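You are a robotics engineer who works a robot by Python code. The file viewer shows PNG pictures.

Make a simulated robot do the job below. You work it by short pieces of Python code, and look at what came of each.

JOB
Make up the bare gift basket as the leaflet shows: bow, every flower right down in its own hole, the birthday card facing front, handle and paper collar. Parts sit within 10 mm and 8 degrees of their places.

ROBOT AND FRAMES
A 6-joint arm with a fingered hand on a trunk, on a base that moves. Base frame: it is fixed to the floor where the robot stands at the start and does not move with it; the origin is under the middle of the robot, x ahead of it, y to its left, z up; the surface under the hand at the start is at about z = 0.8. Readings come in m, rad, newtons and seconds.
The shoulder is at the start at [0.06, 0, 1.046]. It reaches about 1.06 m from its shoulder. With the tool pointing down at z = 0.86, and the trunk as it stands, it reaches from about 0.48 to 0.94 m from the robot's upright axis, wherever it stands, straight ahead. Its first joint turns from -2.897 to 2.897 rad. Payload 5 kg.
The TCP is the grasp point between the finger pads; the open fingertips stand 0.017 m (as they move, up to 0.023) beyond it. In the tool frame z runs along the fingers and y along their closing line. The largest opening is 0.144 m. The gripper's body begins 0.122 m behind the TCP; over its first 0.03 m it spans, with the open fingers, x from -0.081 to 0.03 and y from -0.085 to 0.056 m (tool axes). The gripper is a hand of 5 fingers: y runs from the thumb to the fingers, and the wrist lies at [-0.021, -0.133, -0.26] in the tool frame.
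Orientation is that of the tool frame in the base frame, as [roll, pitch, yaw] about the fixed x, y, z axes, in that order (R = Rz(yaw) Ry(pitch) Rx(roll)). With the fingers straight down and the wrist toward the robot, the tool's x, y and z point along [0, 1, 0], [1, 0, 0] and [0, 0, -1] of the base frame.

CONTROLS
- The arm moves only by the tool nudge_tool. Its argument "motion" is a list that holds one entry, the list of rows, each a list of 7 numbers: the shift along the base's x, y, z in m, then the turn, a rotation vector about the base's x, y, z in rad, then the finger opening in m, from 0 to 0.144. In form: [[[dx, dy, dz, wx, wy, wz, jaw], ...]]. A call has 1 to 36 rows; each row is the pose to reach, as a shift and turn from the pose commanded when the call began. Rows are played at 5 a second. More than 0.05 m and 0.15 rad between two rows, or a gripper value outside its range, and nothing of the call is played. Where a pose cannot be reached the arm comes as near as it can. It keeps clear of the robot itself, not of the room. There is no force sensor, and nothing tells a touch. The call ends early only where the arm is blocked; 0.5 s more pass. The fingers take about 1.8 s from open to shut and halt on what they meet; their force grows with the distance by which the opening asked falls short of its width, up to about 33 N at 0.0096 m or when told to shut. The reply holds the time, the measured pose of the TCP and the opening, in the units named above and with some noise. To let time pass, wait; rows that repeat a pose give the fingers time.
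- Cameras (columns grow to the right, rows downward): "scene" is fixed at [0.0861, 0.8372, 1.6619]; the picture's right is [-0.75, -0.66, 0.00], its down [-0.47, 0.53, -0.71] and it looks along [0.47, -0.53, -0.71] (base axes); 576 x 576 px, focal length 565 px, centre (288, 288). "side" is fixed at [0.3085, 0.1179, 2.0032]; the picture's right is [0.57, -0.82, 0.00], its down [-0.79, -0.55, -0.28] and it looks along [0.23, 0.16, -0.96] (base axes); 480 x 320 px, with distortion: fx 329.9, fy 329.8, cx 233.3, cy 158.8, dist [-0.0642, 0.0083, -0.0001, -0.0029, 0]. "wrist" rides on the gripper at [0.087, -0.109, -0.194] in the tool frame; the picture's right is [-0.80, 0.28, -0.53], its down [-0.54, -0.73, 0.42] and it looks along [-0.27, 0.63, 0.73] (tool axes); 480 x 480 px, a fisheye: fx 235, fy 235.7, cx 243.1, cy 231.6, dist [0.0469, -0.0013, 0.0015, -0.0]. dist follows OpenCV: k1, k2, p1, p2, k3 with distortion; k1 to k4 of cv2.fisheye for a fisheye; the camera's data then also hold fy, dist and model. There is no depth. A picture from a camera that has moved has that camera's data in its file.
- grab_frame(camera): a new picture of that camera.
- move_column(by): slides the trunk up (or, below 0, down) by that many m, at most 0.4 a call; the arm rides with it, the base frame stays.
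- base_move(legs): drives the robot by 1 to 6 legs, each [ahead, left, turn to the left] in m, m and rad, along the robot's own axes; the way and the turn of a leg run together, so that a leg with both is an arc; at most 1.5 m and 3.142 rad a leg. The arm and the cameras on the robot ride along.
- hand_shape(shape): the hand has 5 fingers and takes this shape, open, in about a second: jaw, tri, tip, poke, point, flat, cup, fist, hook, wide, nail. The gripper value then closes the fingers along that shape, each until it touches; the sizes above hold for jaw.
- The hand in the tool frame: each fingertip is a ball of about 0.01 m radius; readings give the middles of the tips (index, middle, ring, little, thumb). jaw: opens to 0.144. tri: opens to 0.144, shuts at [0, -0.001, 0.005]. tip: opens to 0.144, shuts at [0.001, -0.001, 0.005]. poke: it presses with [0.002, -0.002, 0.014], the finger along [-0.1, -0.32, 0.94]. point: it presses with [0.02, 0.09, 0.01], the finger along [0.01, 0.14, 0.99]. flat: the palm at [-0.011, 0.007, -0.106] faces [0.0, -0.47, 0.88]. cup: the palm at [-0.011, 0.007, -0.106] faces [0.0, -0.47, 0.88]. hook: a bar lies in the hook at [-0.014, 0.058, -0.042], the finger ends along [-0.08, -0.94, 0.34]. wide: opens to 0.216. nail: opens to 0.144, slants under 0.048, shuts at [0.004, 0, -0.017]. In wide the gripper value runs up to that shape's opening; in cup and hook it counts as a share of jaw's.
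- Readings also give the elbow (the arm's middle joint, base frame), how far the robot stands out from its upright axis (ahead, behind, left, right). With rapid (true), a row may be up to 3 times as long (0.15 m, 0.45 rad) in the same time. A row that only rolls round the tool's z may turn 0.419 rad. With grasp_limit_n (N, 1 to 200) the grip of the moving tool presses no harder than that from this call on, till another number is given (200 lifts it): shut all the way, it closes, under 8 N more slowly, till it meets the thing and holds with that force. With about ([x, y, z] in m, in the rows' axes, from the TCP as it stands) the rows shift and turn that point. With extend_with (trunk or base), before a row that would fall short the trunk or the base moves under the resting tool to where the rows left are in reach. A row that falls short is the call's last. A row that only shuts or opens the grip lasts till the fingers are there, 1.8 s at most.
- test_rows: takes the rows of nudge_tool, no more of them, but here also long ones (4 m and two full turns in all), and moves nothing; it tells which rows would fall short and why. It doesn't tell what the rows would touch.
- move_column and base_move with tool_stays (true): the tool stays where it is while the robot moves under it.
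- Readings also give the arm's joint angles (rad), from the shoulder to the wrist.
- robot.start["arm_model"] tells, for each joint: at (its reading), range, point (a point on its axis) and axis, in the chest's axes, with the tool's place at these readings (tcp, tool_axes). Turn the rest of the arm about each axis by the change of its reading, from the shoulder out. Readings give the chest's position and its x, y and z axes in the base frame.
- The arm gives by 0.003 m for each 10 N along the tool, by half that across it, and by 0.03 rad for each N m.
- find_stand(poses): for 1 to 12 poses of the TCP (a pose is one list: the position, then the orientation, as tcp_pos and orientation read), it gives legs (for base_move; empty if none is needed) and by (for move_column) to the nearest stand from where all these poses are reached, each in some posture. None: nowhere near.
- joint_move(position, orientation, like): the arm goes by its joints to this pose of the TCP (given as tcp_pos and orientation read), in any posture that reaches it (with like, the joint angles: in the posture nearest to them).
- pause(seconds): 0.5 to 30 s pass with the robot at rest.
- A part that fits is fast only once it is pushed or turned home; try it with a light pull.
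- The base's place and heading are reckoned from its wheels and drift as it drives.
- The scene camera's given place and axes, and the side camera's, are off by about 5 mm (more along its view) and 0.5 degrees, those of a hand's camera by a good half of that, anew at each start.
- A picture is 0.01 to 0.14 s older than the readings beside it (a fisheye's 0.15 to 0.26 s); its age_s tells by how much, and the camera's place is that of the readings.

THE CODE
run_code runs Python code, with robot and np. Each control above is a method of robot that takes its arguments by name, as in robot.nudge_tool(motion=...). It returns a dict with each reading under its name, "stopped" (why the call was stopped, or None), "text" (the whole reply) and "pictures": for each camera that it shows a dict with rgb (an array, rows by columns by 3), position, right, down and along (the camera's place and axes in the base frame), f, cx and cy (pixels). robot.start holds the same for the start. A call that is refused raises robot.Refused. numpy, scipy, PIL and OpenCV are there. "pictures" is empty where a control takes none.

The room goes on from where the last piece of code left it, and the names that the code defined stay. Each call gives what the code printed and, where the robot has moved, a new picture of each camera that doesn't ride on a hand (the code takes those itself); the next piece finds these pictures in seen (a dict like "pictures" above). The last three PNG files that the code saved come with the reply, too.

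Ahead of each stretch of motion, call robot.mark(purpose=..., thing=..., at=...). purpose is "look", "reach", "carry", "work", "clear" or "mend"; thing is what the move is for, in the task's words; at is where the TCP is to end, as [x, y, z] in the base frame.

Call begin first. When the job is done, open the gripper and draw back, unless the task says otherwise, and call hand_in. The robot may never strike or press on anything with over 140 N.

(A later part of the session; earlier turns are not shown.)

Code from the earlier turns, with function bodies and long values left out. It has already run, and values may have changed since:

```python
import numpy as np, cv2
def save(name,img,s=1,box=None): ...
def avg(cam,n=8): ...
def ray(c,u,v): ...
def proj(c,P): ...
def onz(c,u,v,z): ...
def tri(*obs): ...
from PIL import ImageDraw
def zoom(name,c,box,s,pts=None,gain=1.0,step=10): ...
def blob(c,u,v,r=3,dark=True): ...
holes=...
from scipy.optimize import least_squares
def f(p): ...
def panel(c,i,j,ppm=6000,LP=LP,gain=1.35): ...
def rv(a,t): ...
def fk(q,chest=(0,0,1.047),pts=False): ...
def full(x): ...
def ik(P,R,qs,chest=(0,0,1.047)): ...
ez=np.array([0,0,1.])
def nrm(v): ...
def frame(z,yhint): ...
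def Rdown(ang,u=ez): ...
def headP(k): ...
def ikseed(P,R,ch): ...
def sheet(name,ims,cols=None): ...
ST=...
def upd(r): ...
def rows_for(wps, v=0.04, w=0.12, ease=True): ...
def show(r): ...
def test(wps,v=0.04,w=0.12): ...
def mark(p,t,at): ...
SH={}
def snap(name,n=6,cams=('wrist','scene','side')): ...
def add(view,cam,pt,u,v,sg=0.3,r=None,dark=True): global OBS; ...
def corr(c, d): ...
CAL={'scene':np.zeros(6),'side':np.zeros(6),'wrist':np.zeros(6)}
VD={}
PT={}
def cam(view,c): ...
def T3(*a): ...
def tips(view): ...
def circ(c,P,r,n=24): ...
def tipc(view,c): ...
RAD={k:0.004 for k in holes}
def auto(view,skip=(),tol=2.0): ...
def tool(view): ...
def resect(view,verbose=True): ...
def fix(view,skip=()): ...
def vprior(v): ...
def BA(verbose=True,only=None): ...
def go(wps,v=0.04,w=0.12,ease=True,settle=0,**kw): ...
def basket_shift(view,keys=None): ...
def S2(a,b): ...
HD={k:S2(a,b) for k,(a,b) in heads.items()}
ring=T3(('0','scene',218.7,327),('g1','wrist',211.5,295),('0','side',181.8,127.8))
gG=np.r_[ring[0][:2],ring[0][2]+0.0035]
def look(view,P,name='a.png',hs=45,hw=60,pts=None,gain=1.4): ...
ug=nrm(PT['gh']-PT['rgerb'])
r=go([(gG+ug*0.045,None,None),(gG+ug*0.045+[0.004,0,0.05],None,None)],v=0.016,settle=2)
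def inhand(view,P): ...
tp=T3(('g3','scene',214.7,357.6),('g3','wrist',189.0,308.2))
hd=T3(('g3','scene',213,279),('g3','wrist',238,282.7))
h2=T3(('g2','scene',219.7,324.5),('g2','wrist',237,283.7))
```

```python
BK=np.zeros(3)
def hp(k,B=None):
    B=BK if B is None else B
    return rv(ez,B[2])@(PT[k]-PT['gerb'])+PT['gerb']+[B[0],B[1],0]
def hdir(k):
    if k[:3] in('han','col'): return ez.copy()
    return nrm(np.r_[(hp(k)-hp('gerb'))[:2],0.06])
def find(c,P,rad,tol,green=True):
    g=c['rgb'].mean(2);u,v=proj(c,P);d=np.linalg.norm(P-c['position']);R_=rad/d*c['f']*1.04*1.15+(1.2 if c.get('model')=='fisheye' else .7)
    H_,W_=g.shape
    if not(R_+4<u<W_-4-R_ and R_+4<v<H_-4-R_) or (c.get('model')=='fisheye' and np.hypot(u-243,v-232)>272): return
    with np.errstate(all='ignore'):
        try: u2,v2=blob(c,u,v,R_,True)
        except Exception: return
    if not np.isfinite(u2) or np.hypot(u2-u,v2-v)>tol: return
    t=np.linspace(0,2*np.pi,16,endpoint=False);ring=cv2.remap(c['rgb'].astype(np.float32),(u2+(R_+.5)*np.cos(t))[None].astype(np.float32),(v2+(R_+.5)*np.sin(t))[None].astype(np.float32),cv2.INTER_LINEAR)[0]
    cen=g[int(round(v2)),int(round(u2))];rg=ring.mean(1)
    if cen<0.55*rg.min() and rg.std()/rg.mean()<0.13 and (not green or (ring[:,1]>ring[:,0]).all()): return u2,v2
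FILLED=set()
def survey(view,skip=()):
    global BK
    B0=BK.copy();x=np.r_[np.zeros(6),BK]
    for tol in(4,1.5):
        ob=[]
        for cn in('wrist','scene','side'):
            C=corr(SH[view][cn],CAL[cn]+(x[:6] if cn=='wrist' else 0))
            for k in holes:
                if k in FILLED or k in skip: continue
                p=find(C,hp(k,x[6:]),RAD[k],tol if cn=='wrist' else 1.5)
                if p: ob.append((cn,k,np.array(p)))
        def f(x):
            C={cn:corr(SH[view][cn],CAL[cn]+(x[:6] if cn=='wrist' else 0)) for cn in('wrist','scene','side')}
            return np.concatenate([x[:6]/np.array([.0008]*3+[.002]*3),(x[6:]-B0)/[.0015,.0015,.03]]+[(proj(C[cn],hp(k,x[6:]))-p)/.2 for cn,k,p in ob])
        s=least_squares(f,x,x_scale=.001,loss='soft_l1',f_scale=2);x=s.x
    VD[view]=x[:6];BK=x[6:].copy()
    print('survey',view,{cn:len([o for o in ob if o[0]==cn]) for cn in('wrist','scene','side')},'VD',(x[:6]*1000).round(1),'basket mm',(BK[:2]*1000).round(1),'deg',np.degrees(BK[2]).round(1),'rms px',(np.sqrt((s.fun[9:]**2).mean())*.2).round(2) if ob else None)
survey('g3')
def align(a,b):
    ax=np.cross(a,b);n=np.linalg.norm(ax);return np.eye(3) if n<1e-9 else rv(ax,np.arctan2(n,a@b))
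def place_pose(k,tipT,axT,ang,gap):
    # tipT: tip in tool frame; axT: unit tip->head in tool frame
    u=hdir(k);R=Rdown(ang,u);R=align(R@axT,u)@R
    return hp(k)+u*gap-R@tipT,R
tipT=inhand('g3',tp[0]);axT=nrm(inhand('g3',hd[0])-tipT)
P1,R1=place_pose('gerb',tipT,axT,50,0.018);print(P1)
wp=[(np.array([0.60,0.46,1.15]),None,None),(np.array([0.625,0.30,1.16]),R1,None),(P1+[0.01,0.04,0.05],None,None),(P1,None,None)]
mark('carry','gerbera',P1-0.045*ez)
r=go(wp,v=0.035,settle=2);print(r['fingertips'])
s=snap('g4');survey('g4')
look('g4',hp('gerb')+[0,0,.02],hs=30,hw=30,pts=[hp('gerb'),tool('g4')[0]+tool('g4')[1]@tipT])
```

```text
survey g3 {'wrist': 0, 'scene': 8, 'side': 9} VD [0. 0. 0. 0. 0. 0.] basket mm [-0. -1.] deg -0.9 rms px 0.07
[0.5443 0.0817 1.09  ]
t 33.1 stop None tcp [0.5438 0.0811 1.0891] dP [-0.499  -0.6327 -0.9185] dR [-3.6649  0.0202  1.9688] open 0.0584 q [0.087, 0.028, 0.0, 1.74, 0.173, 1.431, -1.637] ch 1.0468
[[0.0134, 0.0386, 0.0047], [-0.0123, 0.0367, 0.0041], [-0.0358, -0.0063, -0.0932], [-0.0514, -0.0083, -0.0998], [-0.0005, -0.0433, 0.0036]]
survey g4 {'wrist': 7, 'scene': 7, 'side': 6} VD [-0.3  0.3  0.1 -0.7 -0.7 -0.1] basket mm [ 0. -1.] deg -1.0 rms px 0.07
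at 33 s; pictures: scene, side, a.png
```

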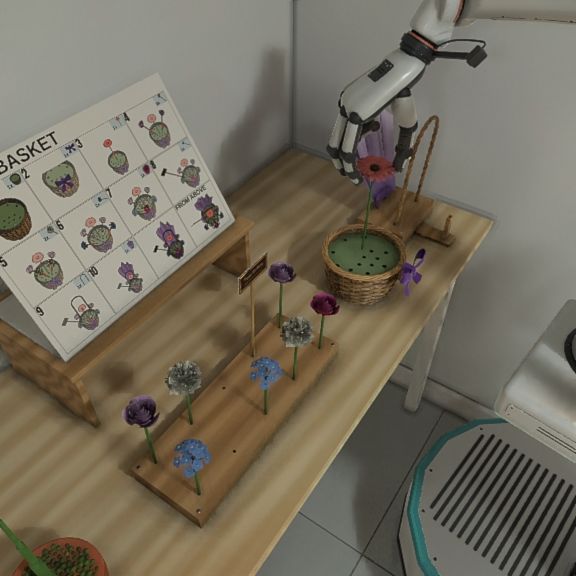

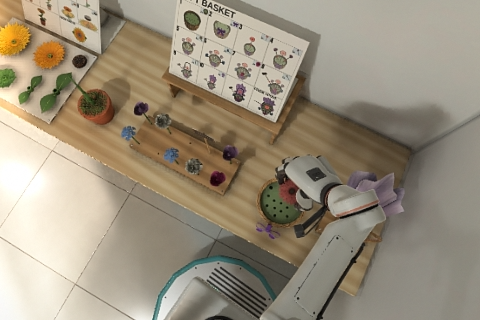

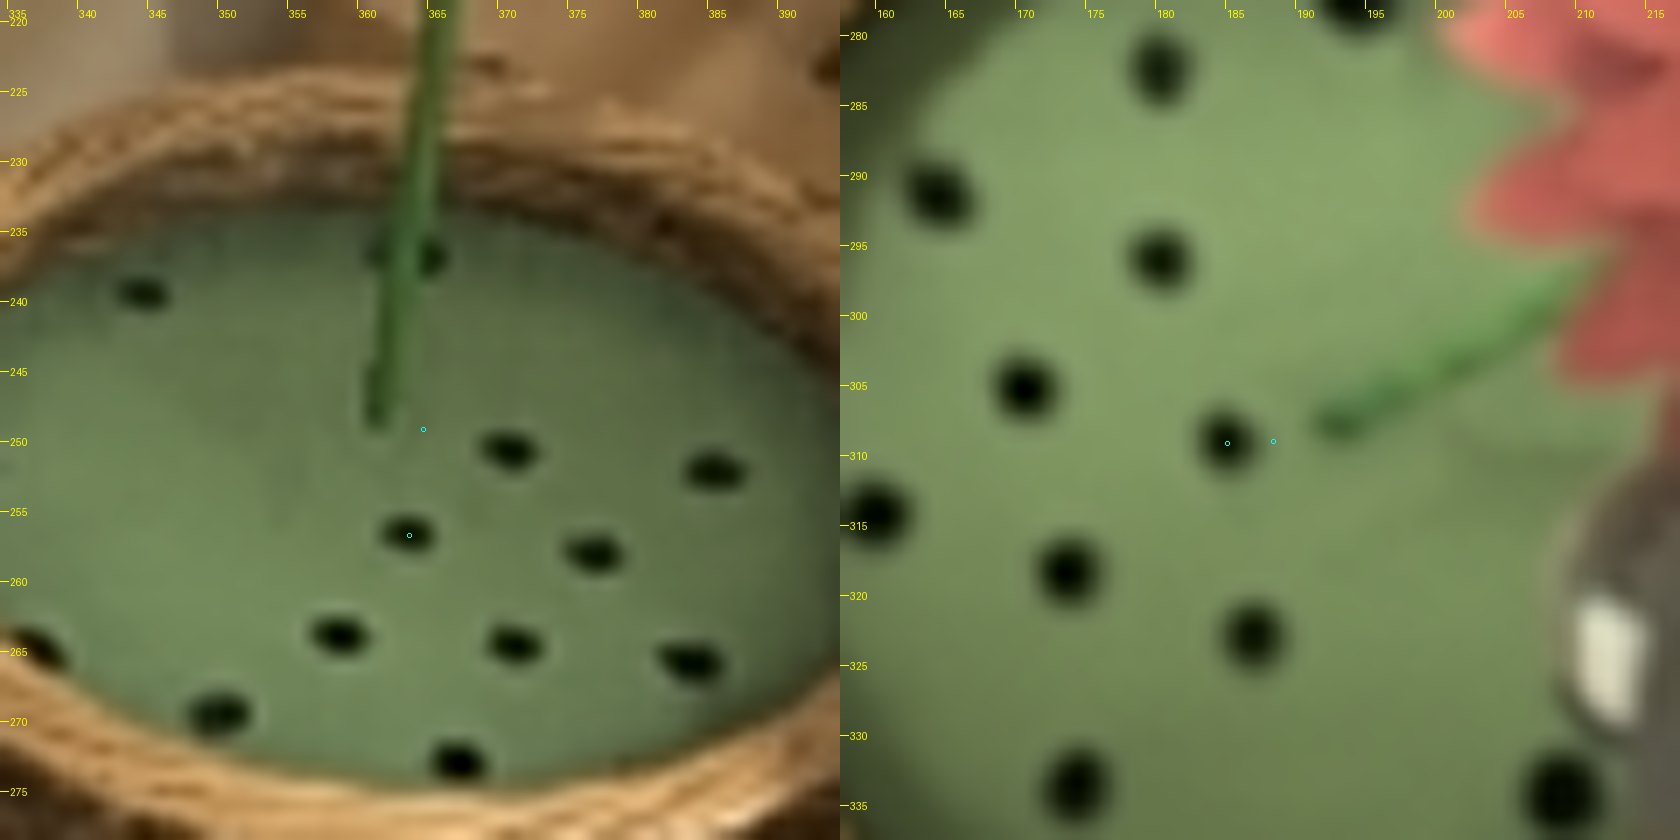

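```python
look('g4',ST['P']-[0,0,.02],hs=42,hw=52)
tp=T3(('g4','scene',361.3,248.3),('g4','wrist',192.6,308));print(tp,tp[0]-hp('gerb'),inhand('g4',tp[0]))
def centroid(c,u,v,r,fn):
    img=c['rgb'];yy,xx=np.mgrid[0:img.shape[0],0:img.shape[1]]
    for i in range(3):
        m=(np.hypot(xx-u,yy-v)<r)*fn(img);u=(m*xx).sum()/m.sum();v=(m*yy).sum()/m.sum()
    return u,v
dk=lambda i:np.clip((110-i[...,0])/40,0,1)
def ghead(view):
    P=ST['P'];ob=[]
    for cn,r_ in(('scene',7),('wrist',13)):
        C=cam(view,cn);ob.append((C,*centroid(C,*proj(C,P),r_,dk)))
    return tri(*ob)
hd=ghead('g4');print(hd,inhand('g4',hd[0]),np.linalg.norm(hd[0]-tp[0]),nrm(hd[0]-tp[0]))
```

```text
(array([0.5531, 0.0788, 0.8933]), [0.0001, 0.0001]) [ 0.009  -0.001   0.0173] [-0.0234  0.0168  0.1954]
(array([0.5457, 0.0792, 1.0896]), [0.0012, 0.0012]) [-0.0008 -0.0006  0.001 ] 0.19645491175750404 [-0.0376  0.0017  0.9993]
at 33 s; pictures: a.png
```

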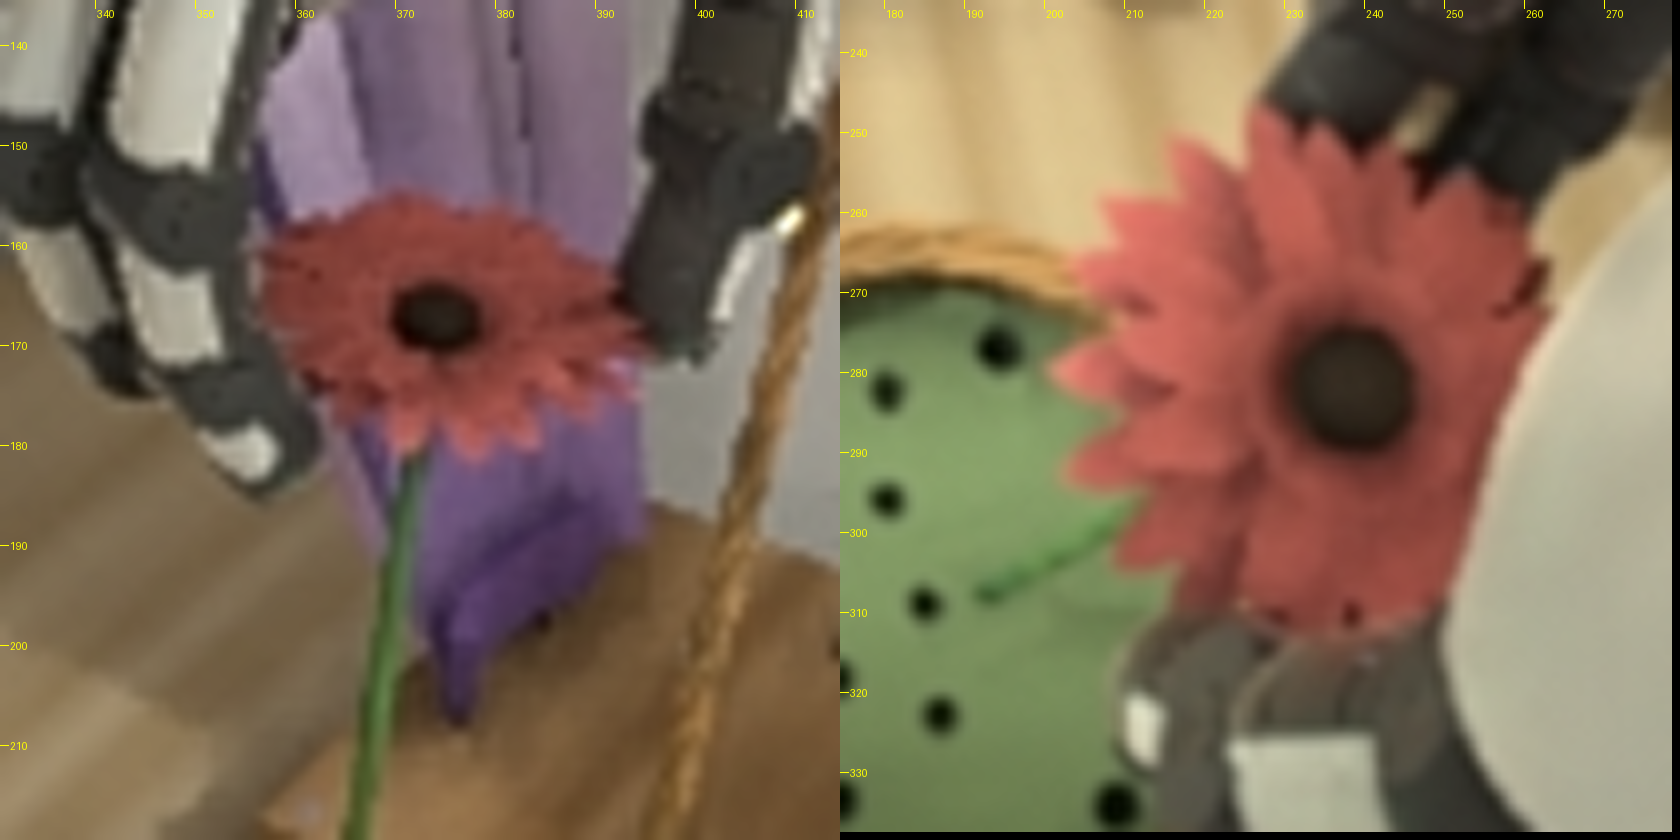

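```python
def correct(view,k,tip,head,gap,extra=np.zeros(3),rot=True):
    # commanded pose that takes the measured tip to the hole axis at the given gap, stem along the hole
    u=hdir(k);dR=align(nrm(head-tip),u) if rot else np.eye(3);p,R=tool(view)
    tgt=hp(k)+u*gap+extra;pn=tgt+dR@(p-tip)
    return ST['cP']+(pn-p),dR@ST['cR']
P2,R2=correct('g4','gerb',tp[0],hd[0],0.005,extra=np.array([-0.0012,0,0]))
r=go([(P2,R2,None)],v=0.008,settle=2);print(r['fingertips'])
s=snap('g5');survey('g5',skip=['gerb'])
tipT=inhand('g4',tp[0])
look('g5',hp('gerb')+[0,0,.01],hs=20,hw=20,pts=[hp('gerb'),tool('g5')[0]+tool('g5')[1]@tipT])
```

```text
t 34.7 stop None tcp [0.5417 0.0825 1.0795] dP [0.2137 0.0738 1.5964] dR [-4.8844  1.4793  1.199 ] open 0.0584 q [0.084, 0.052, 0.0, 1.737, 0.161, 1.447, -1.628] ch 1.0468
[[0.0134, 0.0386, 0.0047], [-0.0123, 0.0367, 0.0041], [-0.0358, -0.0063, -0.0932], [-0.0517, -0.0073, -0.0996], [-0.0005, -0.0433, 0.0036]]
survey g5 {'wrist': 7, 'scene': 6, 'side': 5} VD [-0.1 -0.1  0.2  0.3 -0.   0.1] basket mm [-0. -1.] deg -0.9 rms px 0.09
at 35 s; pictures: scene, side, a.png
```

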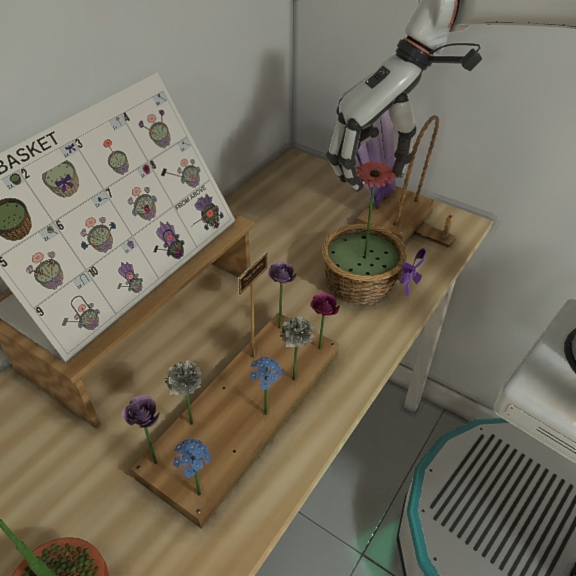

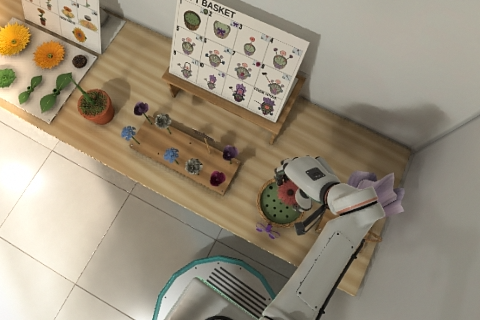

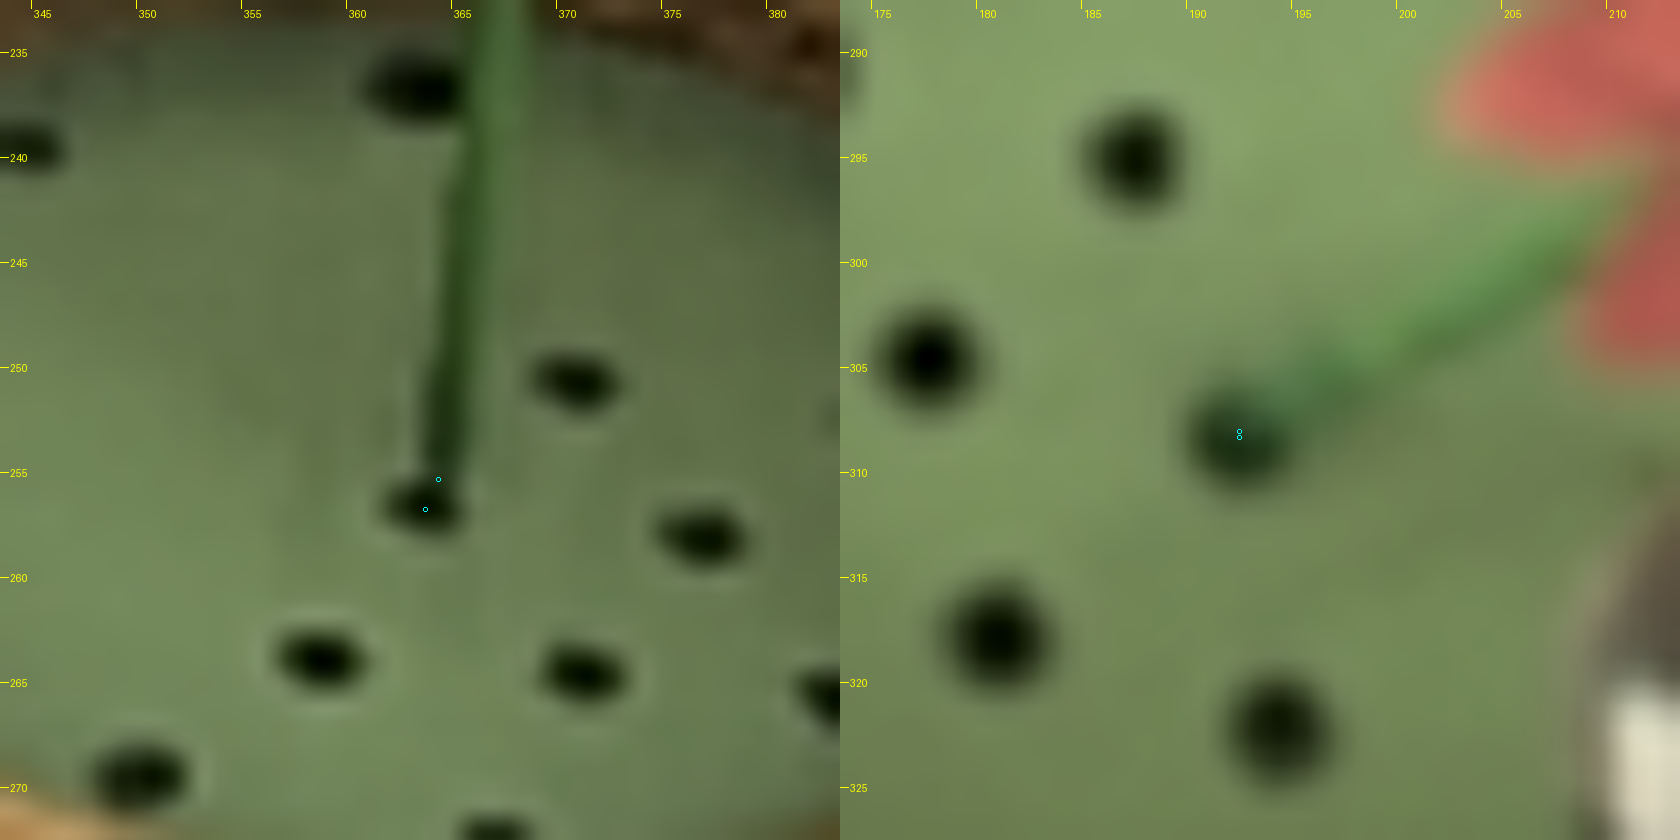

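```python
p,R=tool('g5');tip=p+R@tipT;d=hp('gerb')-tip;print(d)
c0=ST['cP'].copy();dl=np.r_[d[:2],0]
mark('work','gerbera',c0+dl-0.033*ez)
r=go([(c0+dl-0.002*ez,None,None),(c0+dl-0.018*ez,None,None)],v=0.005,ease=False,settle=2);print(r['fingertips'])
s=snap('g6');survey('g6',skip=['gerb'])
hd=ghead('g6');print(inhand('g6',hd[0]),hd[0]-hp('gerb'))
look('g6',hp('gerb')+[0,0,.07],hs=60,hw=50,pts=[hp('gerb'),tool('g6')[0]+tool('g6')[1]@tipT])
```

```text
[ 0.0011 -0.0001 -0.0047]
t 36.0 stop None tcp [0.5427 0.0819 1.0601] dP [ 0.148  -0.4591  0.1964] dR [-4.3399  2.3151  2.2014] open 0.0584 q [0.082, 0.063, 0.0, 1.772, 0.187, 1.4, -1.637] ch 1.0468
[[0.0119, 0.0383, 0.0056], [-0.0125, 0.0354, 0.0039], [-0.0358, -0.0063, -0.0932], [-0.0518, -0.008, -0.1001], [-0.0005, -0.0433, 0.0036]]
survey g6 {'wrist': 7, 'scene': 7, 'side': 5} VD [ 0.2 -0.3  0.4  0.9  0.7  0.1] basket mm [-0. -1.] deg -0.8 rms px 0.07
[-0.0009 -0.0007  0.0005] [-0.0008  0.0003  0.1834]
at 36 s; pictures: scene, side, a.png
```

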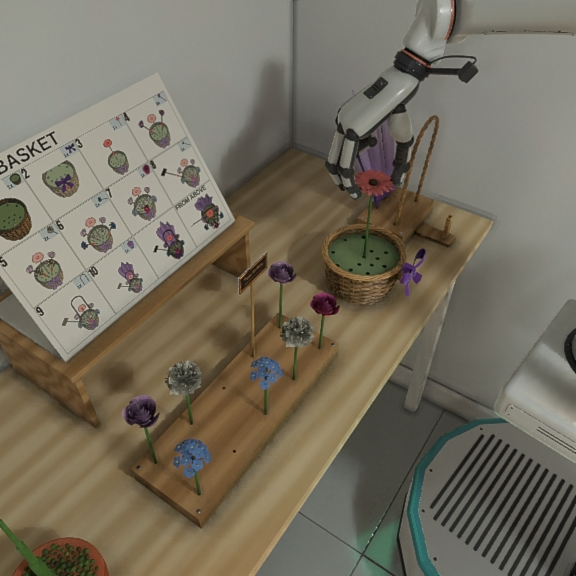

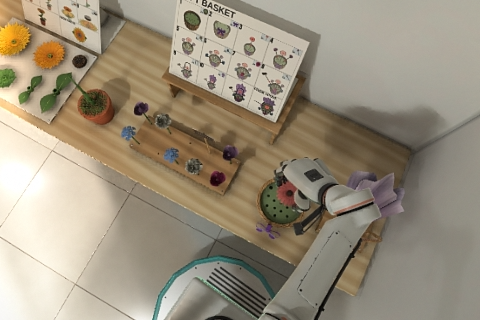

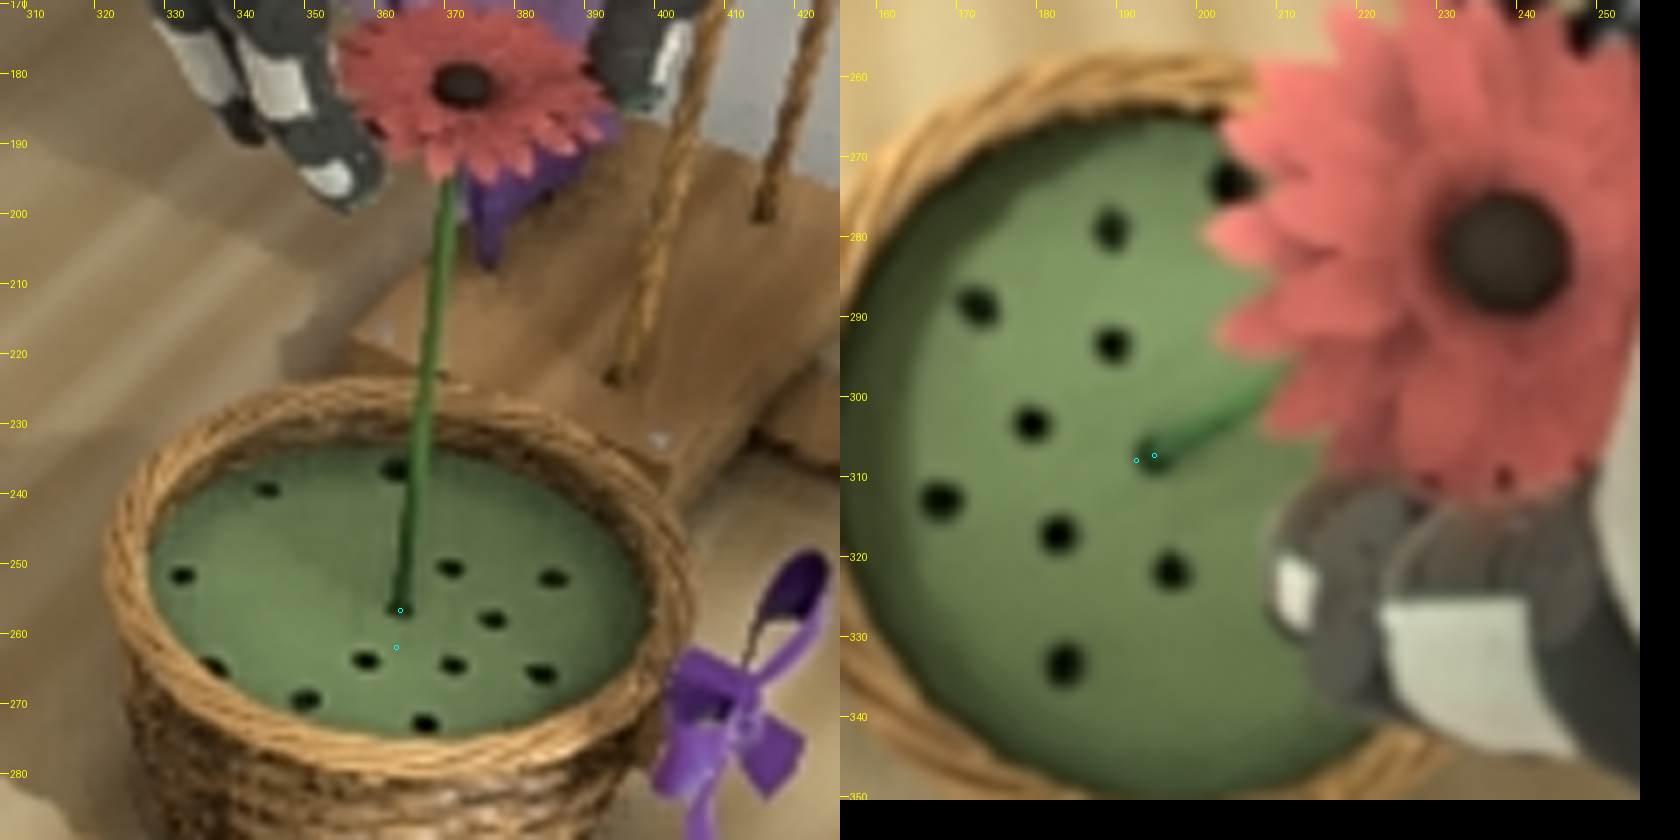

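```python
r=go([(ST['cP']-0.020*ez,None,None)],v=0.005,ease=False,settle=2);print(r['fingertips'])
s=snap('g7');survey('g7',skip=['gerb'])
hd=ghead('g7');print(inhand('g7',hd[0]),hd[0]-hp('gerb'))
look('g7',hp('gerb')+[0,0,.09],hs=60,hw=50)
```

```text
t 37.4 stop None tcp [0.5425 0.0831 1.0399] dP [-0.052   0.7409 -0.0036] dR [-3.5062  1.7755  1.0855] open 0.0584 q [0.082, 0.075, 0.0, 1.808, 0.215, 1.351, -1.648] ch 1.0468
[[0.0119, 0.0383, 0.0056], [-0.0125, 0.0354, 0.0039], [-0.0358, -0.0063, -0.0932], [-0.0518, -0.008, -0.1001], [-0.0005, -0.0433, 0.0036]]
survey g7 {'wrist': 8, 'scene': 7, 'side': 4} VD [ 0.3  0.5 -0.1 -1.3  0.7 -0.4] basket mm [-0. -1.] deg -0.9 rms px 0.07
[-0.0005 -0.0006  0.0002] [-0.0005  0.0007  0.1637]
at 37 s; pictures: scene, side, a.png
```

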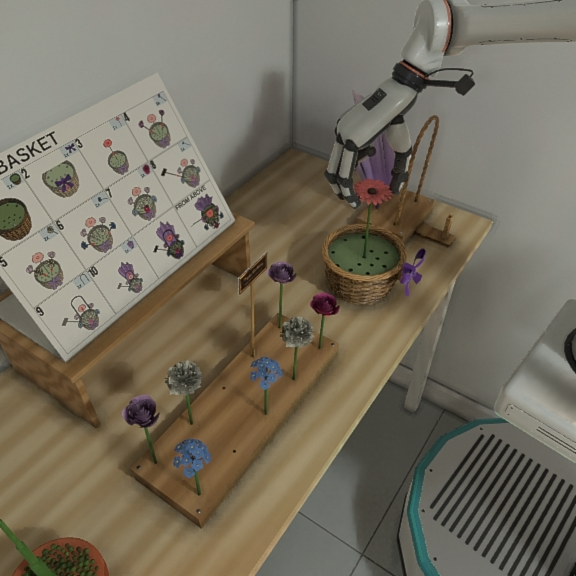

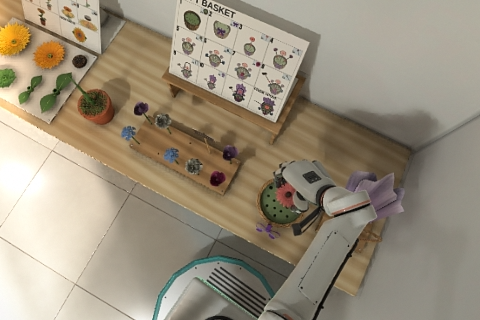

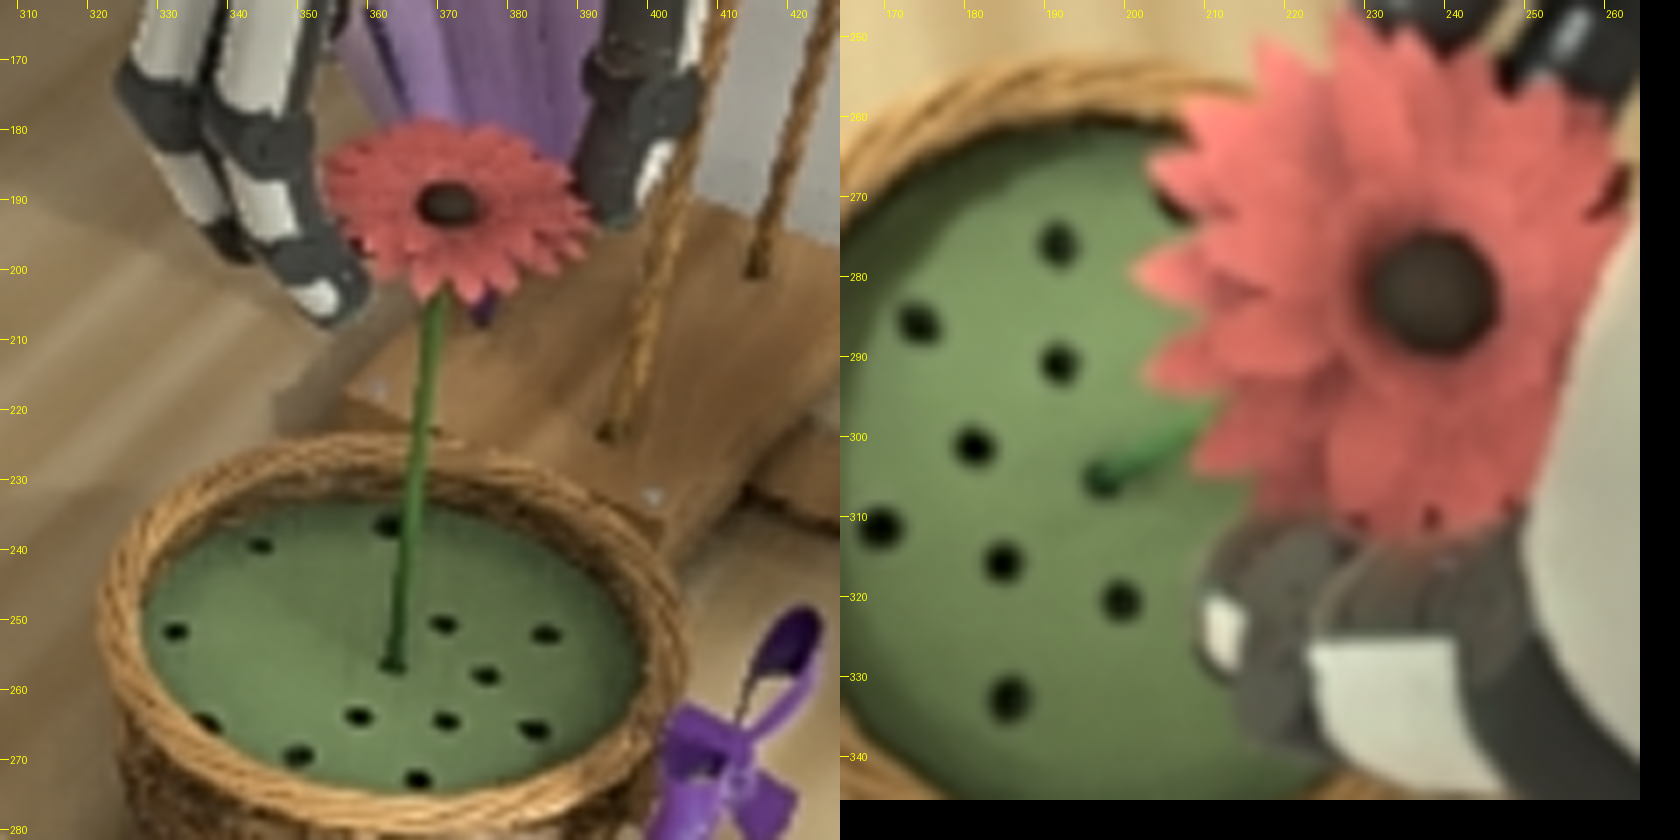

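```python
r=go([(ST['cP']-0.006*ez,None,None)],v=0.003,ease=False,settle=2);print(r['fingertips'])
s=snap('g8');survey('g8',skip=['gerb'])
hd=ghead('g8');print(inhand('g8',hd[0]),hd[0]-hp('gerb'))
```

```text
t 38.7 stop None tcp [0.5425 0.0811 1.033 ] dP [-0.052  -1.2591 -0.9036] dR [-6.0054  3.3978  2.4333] open 0.0517 q [0.084, 0.079, 0.0, 1.817, 0.222, 1.337, -1.649] ch 1.0468
[[0.0112, 0.034, 0.0053], [-0.0111, 0.0331, 0.0048], [-0.0358, -0.0063, -0.0932], [-0.0518, -0.008, -0.1001], [0.0002, -0.0381, 0.0045]]
survey g8 {'wrist': 7, 'scene': 7, 'side': 5} VD [ 0.1  0.2 -0.2 -0.7  0.  -0.4] basket mm [-0. -1.] deg -0.9 rms px 0.08
[-0.0041  0.0011 -0.0069] [ 0.0047 -0.0008  0.1636]
at 39 s; pictures: scene, side
```

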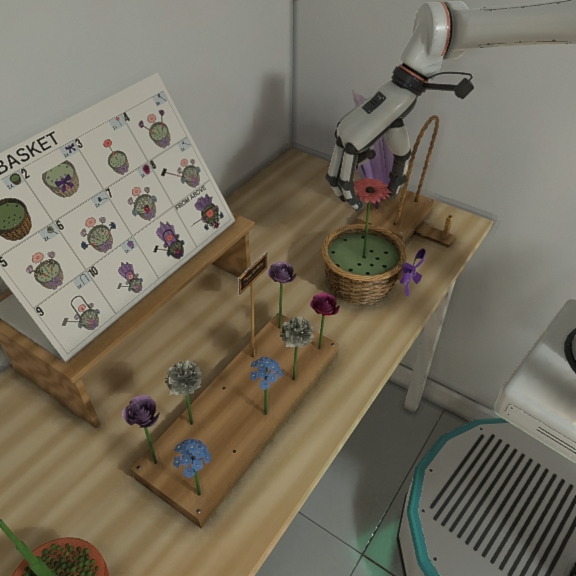

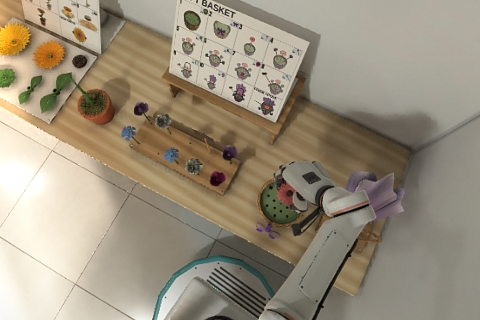

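```python
def chain(pts,rs,n=4):
    o=[]
    for a,b,ra,rb in zip(pts,pts[1:],rs,rs[1:]):
        for t in np.linspace(0,1,n): o.append(np.r_[np.array(a)*(1-t)+np.array(b)*t,ra*(1-t)+rb*t])
    return o
def handmodel(op):
    h=op/2+0.01;S=[]
    for x,x0 in((0.0125,0.012),(-0.0125,-0.011)):
        S+=chain([(x0,0.055,-0.088),(x,0.047+h*0.48,-0.042),(x,0.022+h*0.85,-0.012),(x,h,0.005)],[.014,.012,.012,.010])
    S+=chain([(-0.035,0.052,-0.09),(-0.037,0.035,-0.048),(-0.037,0.003,-0.06),(-0.036,-0.009,-0.085)],[.014,.012,.012,.010])
    S+=chain([(-0.06,0.046,-0.095),(-0.06,0.031,-0.055),(-0.056,0.001,-0.067),(-0.052,-0.010,-0.092)],[.014,.012,.012,.010])
    S+=chain([(0.003,-0.04,-0.115),(0.002,-0.028-h*0.5,-0.062),(0,-0.014-h*0.9,-0.02),(0,-h,0.004)],[.024,.018,.013,.011])
    for x in(0.012,-0.012,-0.036,-0.06): S+=chain([(x,0.05,-0.10),(x*.85-.003,-0.06,-0.165)],[.019,.022],6)
    S+=chain([(-0.02,-0.07,-0.175),(-0.021,-0.133,-0.26)],[.04,.05])
    S+=chain([(0.01,-0.09,-0.17),(0.087,-0.109,-0.2)],[.01,.02])
    return np.array(S)
def overlay(view,cn,box,s,op):
    C=cam(view,cn);im=zoom(None,C,box,s,None,1.3);d=ImageDraw.Draw(im);p,R=tool(view)
    for sp in handmodel(op):
        P=p+R@sp[:3];u,v=proj(C,P);rr=sp[3]/((P-C['position'])@C['along'])*C['f']*s
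        X=(u-box[0]+.5)*s;Y=(v-box[1]+.5)*s;d.ellipse([X-rr,Y-rr,X+rr,Y+rr],outline=(0,255,255))
    return im
sheet('a.png',[overlay('g2','scene',(140,170,340,360),4,0.064),overlay('g1','scene',(130,150,340,340),4,0.105),overlay('bow1','scene',(400,70,540,220),5,0.13),overlay('bow5','side',(200,160,310,270),7,0.075)],2)
zoom('b.png',cam('g1','scene'),(330,80,470,240),8,None,1.3)
```

```text
at 39 s; pictures: a.png, b.png
```

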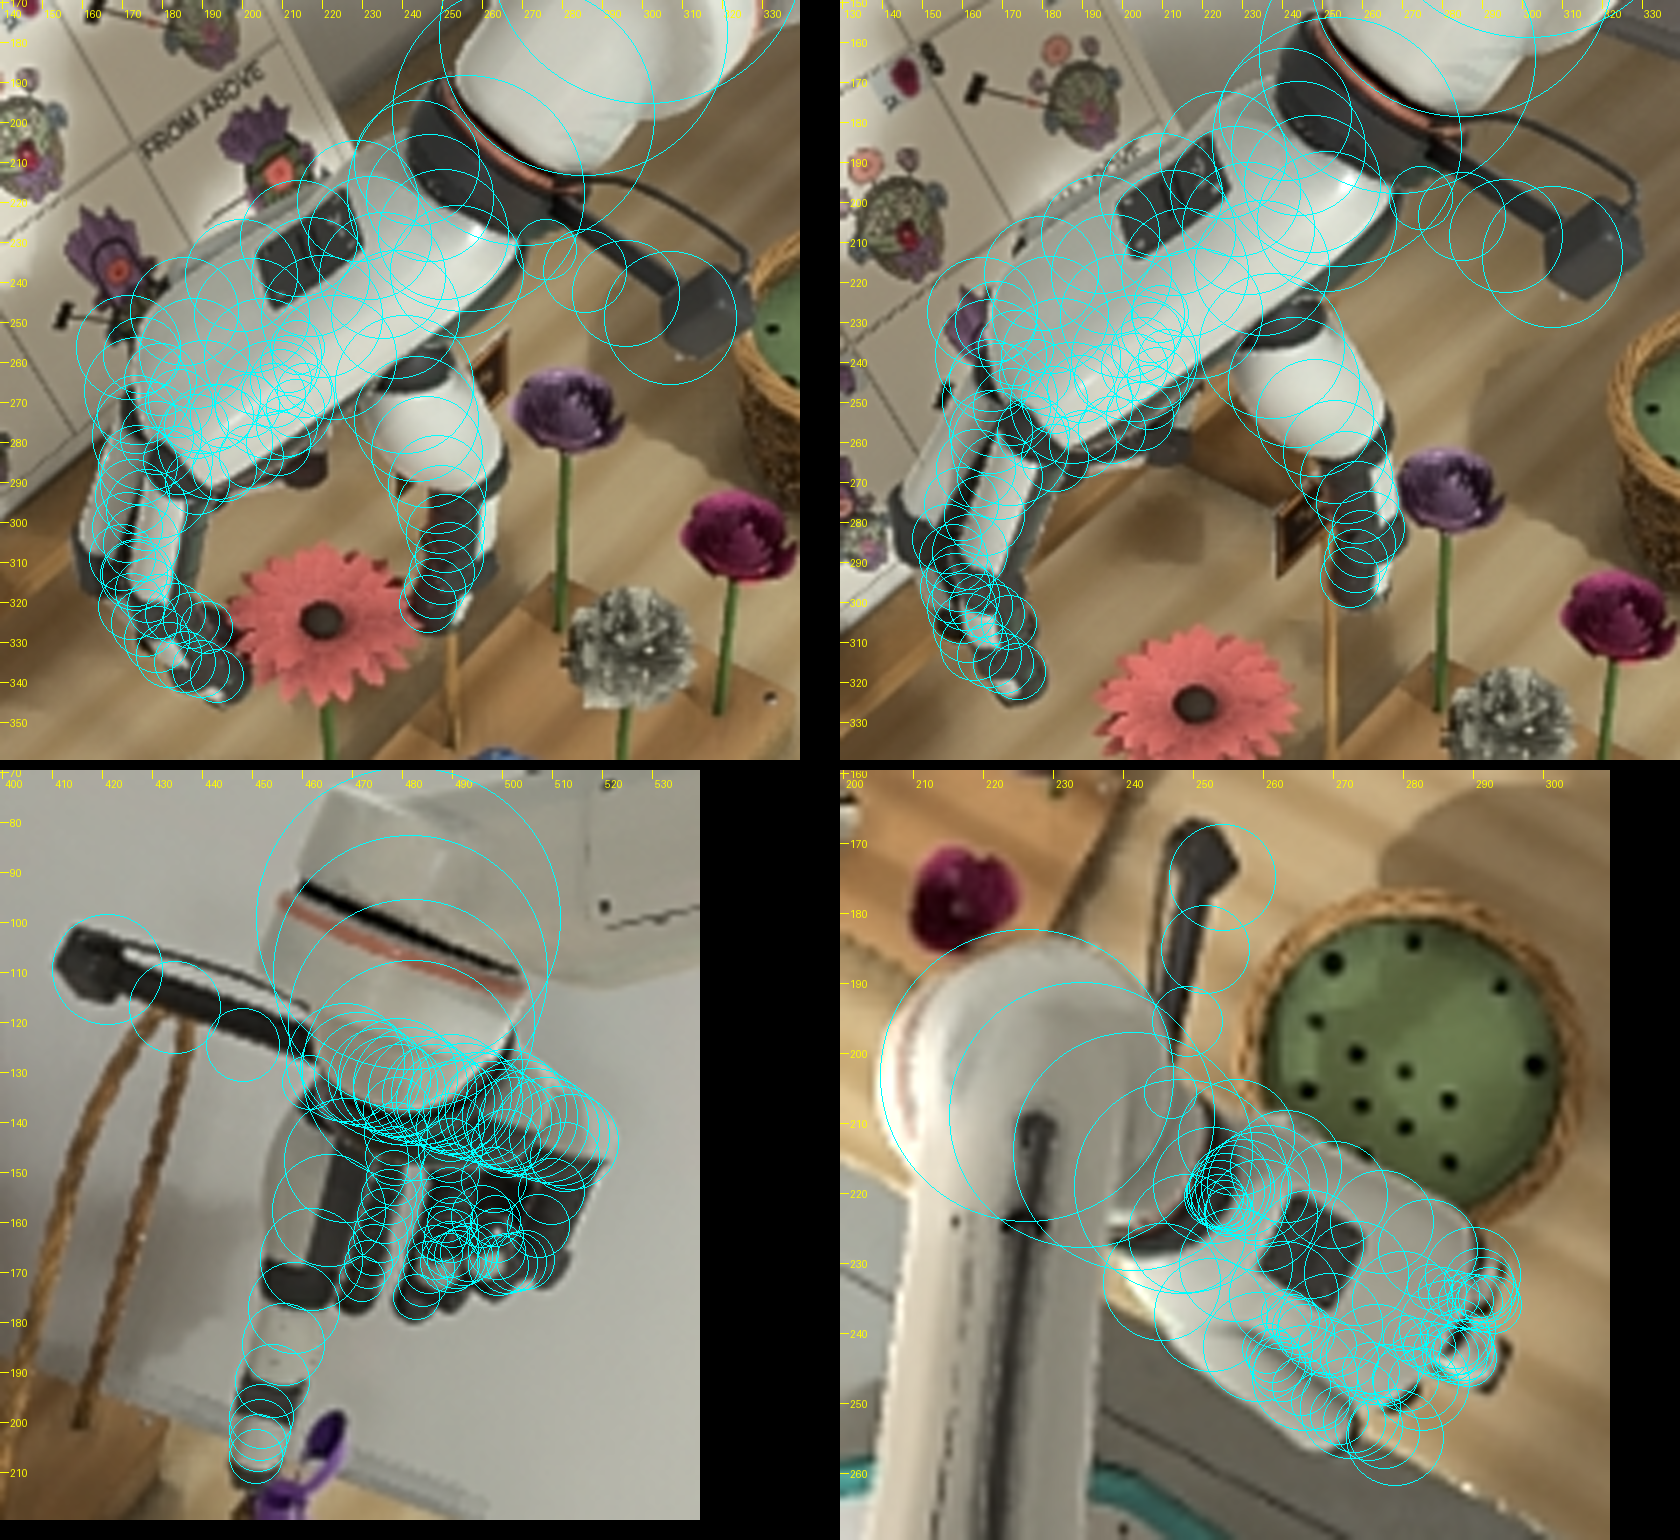

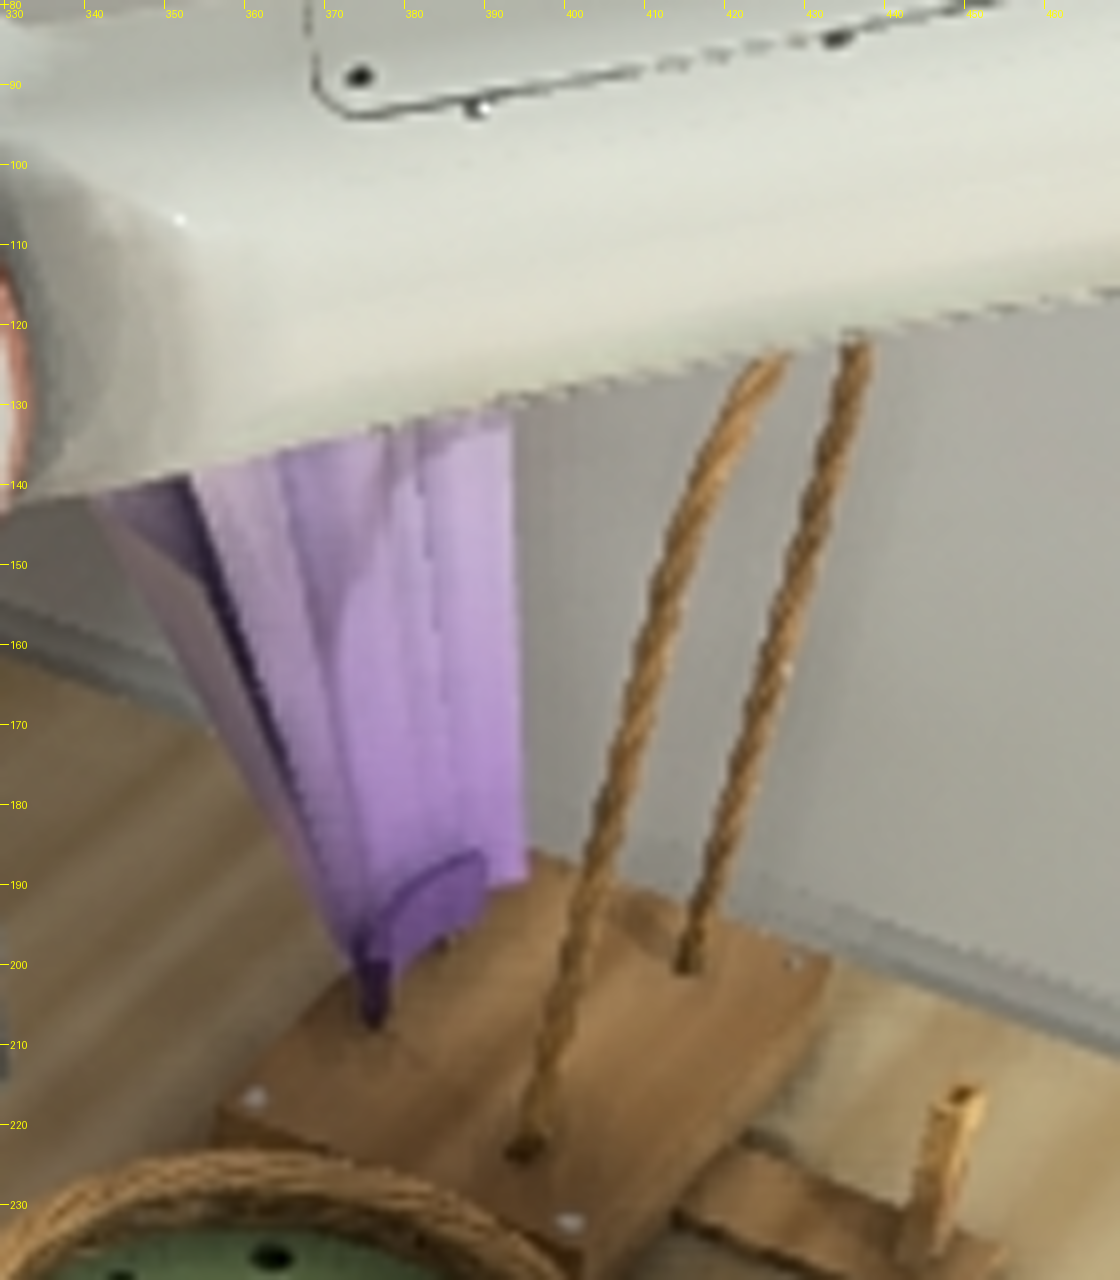

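```python
def handmodel(op):
    h=op/2+0.01;S=[]
    for x,x0,e in((0.0125,0.012,0),(-0.0125,-0.011,.005)):
        S+=chain([(x0,0.052,-0.083),(x,0.044+h*0.5+e,-0.030),(x,0.02+h*0.87+e*.5,-0.008),(x,h,0.005)],[.014,.012,.012,.010])
    S+=chain([(-0.035,0.05,-0.085),(-0.037,0.04,-0.036),(-0.037,0.003,-0.052),(-0.036,-0.009,-0.085)],[.014,.012,.012,.010])
    S+=chain([(-0.06,0.044,-0.09),(-0.062,0.035,-0.045),(-0.056,0.001,-0.06),(-0.052,-0.010,-0.092)],[.014,.012,.012,.010])
    S+=chain([(0.003,-0.04,-0.115),(0.002,-0.034-h*0.5,-0.058),(0,-0.018-h*0.9,-0.017),(0,-h,0.004)],[.024,.018,.014,.011])
    for x in(0.012,-0.012,-0.036,-0.06): S+=chain([(x,0.045,-0.098),(x*.85-.003,-0.06,-0.165)],[.019,.022],6)
    S+=chain([(-0.02,-0.07,-0.175),(-0.021,-0.133,-0.26)],[.04,.05])
    S+=chain([(0.01,-0.09,-0.18),(0.092,-0.114,-0.205)],[.01,.018])
    return np.array(S)
hL=T3(('0','scene',394.8,223),('0','wrist',150.6,258),('bow1','wrist',98.8,286.3),('bow5','wrist',177.5,174));hR=T3(('0','scene',415.3,200.3),('0','wrist',194.6,277),('bow1','wrist',140,224.7))
print(hL,hR)
hL=hL[0];hR=hR[0]
def handle_pts(p,n=40):
    # p: lean about l, straight height, arch height, half width, side lean
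    c=(hL+hR)/2;a=nrm(hL-hR);a[2]=0;b=np.cross(a,ez);up=nrm(ez+b*p[0]+a*p[4]);w=p[3]
    s=np.linspace(0,p[1],n//2)[:,None];t=np.linspace(0,np.pi,n)[:,None]
    return np.vstack([c+a*w+up*s,c+a*w*np.cos(t)+up*(p[1]+p[2]*np.sin(t)),c-a*w+up*s[::-1]])
HOBS={('0','scene'):[(401.3,200),(404.8,182),(409.5,163),(414,146),(420,132),(427,121.5),(433.5,116.5),(436.5,121),(435,131),(430,150),(425,168),(419.5,188)],
('0','wrist'):[(159,243),(167,231),(176,220),(187,214.7),(198,214),(212,217.5),(227,225),(238,233),(244.5,243),(242,251),(230,258.5),(215,266)],('bow5','wrist'):[(275,54.5),(245,85),(210,130)]}
def f(p):
    X=handle_pts(p,300);o=[]
    for (v,c),ps in HOBS.items():
        q=proj(cam(v,c),X);o+=[np.min(np.linalg.norm(q-np.array(x),axis=1)) for x in ps]
    return o
s_=least_squares(f,[0,.17,.055,.055,0],x_scale=.01,diff_step=None,loss='soft_l1');HPAR=s_.x;print(HPAR,np.round(s_.fun,1));HX=handle_pts(HPAR);print('top',HX[np.argmax(HX[:,2])])
CP_={'tip':T3(('0','scene',351.7,89.3),('0','side',393,172.3),('0','wrist',254.3,141.5)),
'Rtop':T3(('0','scene',392.3,114.5),('0','side',403.3,210.8),('bow1','wrist',121,72),('bow5','wrist',204,40)),
'Rtop2':T3(('0','scene',379.5,114.7),('0','side',396.5,196.5),('bow1','wrist',87,64.5),('0','wrist',255,194.5)),
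'Ltop':T3(('0','scene',337.5,132.5),('bow5','wrist',127.5,33)),'Ltop2':T3(('0','scene',343.8,120),('bow5','wrist',144,8.5)),
'Ltop3':T3(('0','scene',350.5,128.5),('bow5','wrist',150.5,28.5)),
'BL':T3(('0','scene',376.3,208),('bow1','wrist',67.3,255),('bow5','wrist',157,146)),'BR':T3(('0','scene',395,189.3),('bow1','wrist',109,204.5),('0','wrist',201.5,254),('bow5','wrist',181,127))}
for k,v in CP_.items(): print(k,v)
# flower heads
def seg(c,kind):
    i=c['rgb'];R_,G_,B_=i[...,0],i[...,1],i[...,2]
    if kind=='pur' or kind=='red': return (B_>G_+2)
    if kind=='blu': return B_>R_+8
    if kind=='car': return (R_-B_<0.24*R_+3)&(np.abs(G_-R_)<14)
def fit_head(k,P0,views):
    O=[]
    for v,cn in views:
        C=cam(v,cn);u,vv=proj(C,P0);rp=0.036/np.linalg.norm(P0-C['position'])*C['f']*1.05
        yy,xx=np.mgrid[0:C['rgb'].shape[0],0:C['rgb'].shape[1]];m=(seg(C,k[:3])&(np.hypot(xx-u,yy-vv)<rp)).astype(np.uint8)
        m=cv2.morphologyEx(m,cv2.MORPH_OPEN,np.ones((2,2),np.uint8)) if 0 else m
        n,lab,st,_=cv2.connectedComponentsWithStats(m);m=np.isin(lab,[i for i in range(1,n) if st[i,4]>12])
        pts=np.c_[xx[m],yy[m]];t=np.linspace(0,2*np.pi,16,endpoint=False);D=np.c_[np.cos(t),np.sin(t)]
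        O.append((C,D,(pts@D.T).max(0)+.4))
    g=np.array([[np.cos(a)*np.cos(b),np.sin(a)*np.cos(b),np.sin(b)] for a in np.linspace(0,6.28,40) for b in np.linspace(-1.5,1.5,21)])
    f=lambda x:np.concatenate([((proj(C,x[:3]+g*[x[3],x[3],x[4]])@D.T).max(0)-h)*np.linalg.norm(P0-C['position'])/C['f']*1000 for C,D,h in O])
    s=least_squares(f,np.r_[P0,.026,.02],x_scale=.001,loss='soft_l1');return s.x,np.sqrt((s.fun**2).mean())
HE={}
for k in('purA','purB','carA','carB','bluA','bluB','red'):
    HE[k],e=fit_head(k,HD[k],[('0','scene'),('0','side'),('g1','wrist'),('g3','wrist')]);print(k,HE[k],e.round(1))
```

```text
(array([ 0.5821, -0.1029,  0.834 ]), [0.0016, 0.0007, 0.0003, 0.0011]) (array([ 0.5954, -0.2081,  0.8363]), [0.0008, 0.001, 0.0012])
[-0.067   0.1851  0.0579  0.0559  0.0007] [0.5 0.6 0.7 1.  1.2 0.8 0.5 0.4 0.3 0.6 0.5 0.6 0.1 0.2 0.7 0.1 0.5 0.2 1.1 0.6 0.3 0.1 0.2 1.  0.1 0.  1.1]
top [ 0.5723 -0.1552  1.0777]
tip (array([ 0.7585, -0.1371,  1.0904]), [0.0003, 0.0011, 0.001])
Rtop (array([ 0.7102, -0.2423,  1.0055]), [0.0011, 0.0007, 0.0014, 0.0009])
Rtop2 (array([ 0.7267, -0.2036,  1.0164]), [0.0041, 0.0062, 0.0024, 0.0002])
Ltop (array([ 0.7628, -0.1003,  1.0005]), [0.0006, 0.0006])
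Ltop2 (array([ 0.7294, -0.0751,  1.0537]), [0.0002, 0.0002])
Ltop3 (array([ 0.7257, -0.0984,  1.0254]), [0.0007, 0.0007])
BL (array([ 0.6372, -0.1032,  0.8524]), [0.0016, 0.0024, 0.0029])
BR (array([ 0.6474, -0.1958,  0.8489]), [0.0008, 0.0013, 0.001, 0.0008])
purA [ 0.5275  0.6444  0.9803  0.0237 -0.0015] 2.2
purB [0.5688 0.3068 0.9789 0.0236 0.012 ] 2.0
carA [0.5351 0.5617 0.9634 0.0268 0.0238] 1.7
carB [0.4667 0.3813 0.9635 0.0263 0.0236] 2.0
bluA [0.4347 0.6366 0.9537 0.0226 0.0163] 2.1
bluB [0.4561 0.4682 0.9539 0.0236 0.0204] 2.0
red [ 0.4794  0.296   0.954   0.0245 -0.0083] 2.4
at 39 s; pictures: none, as the robot has not moved
```

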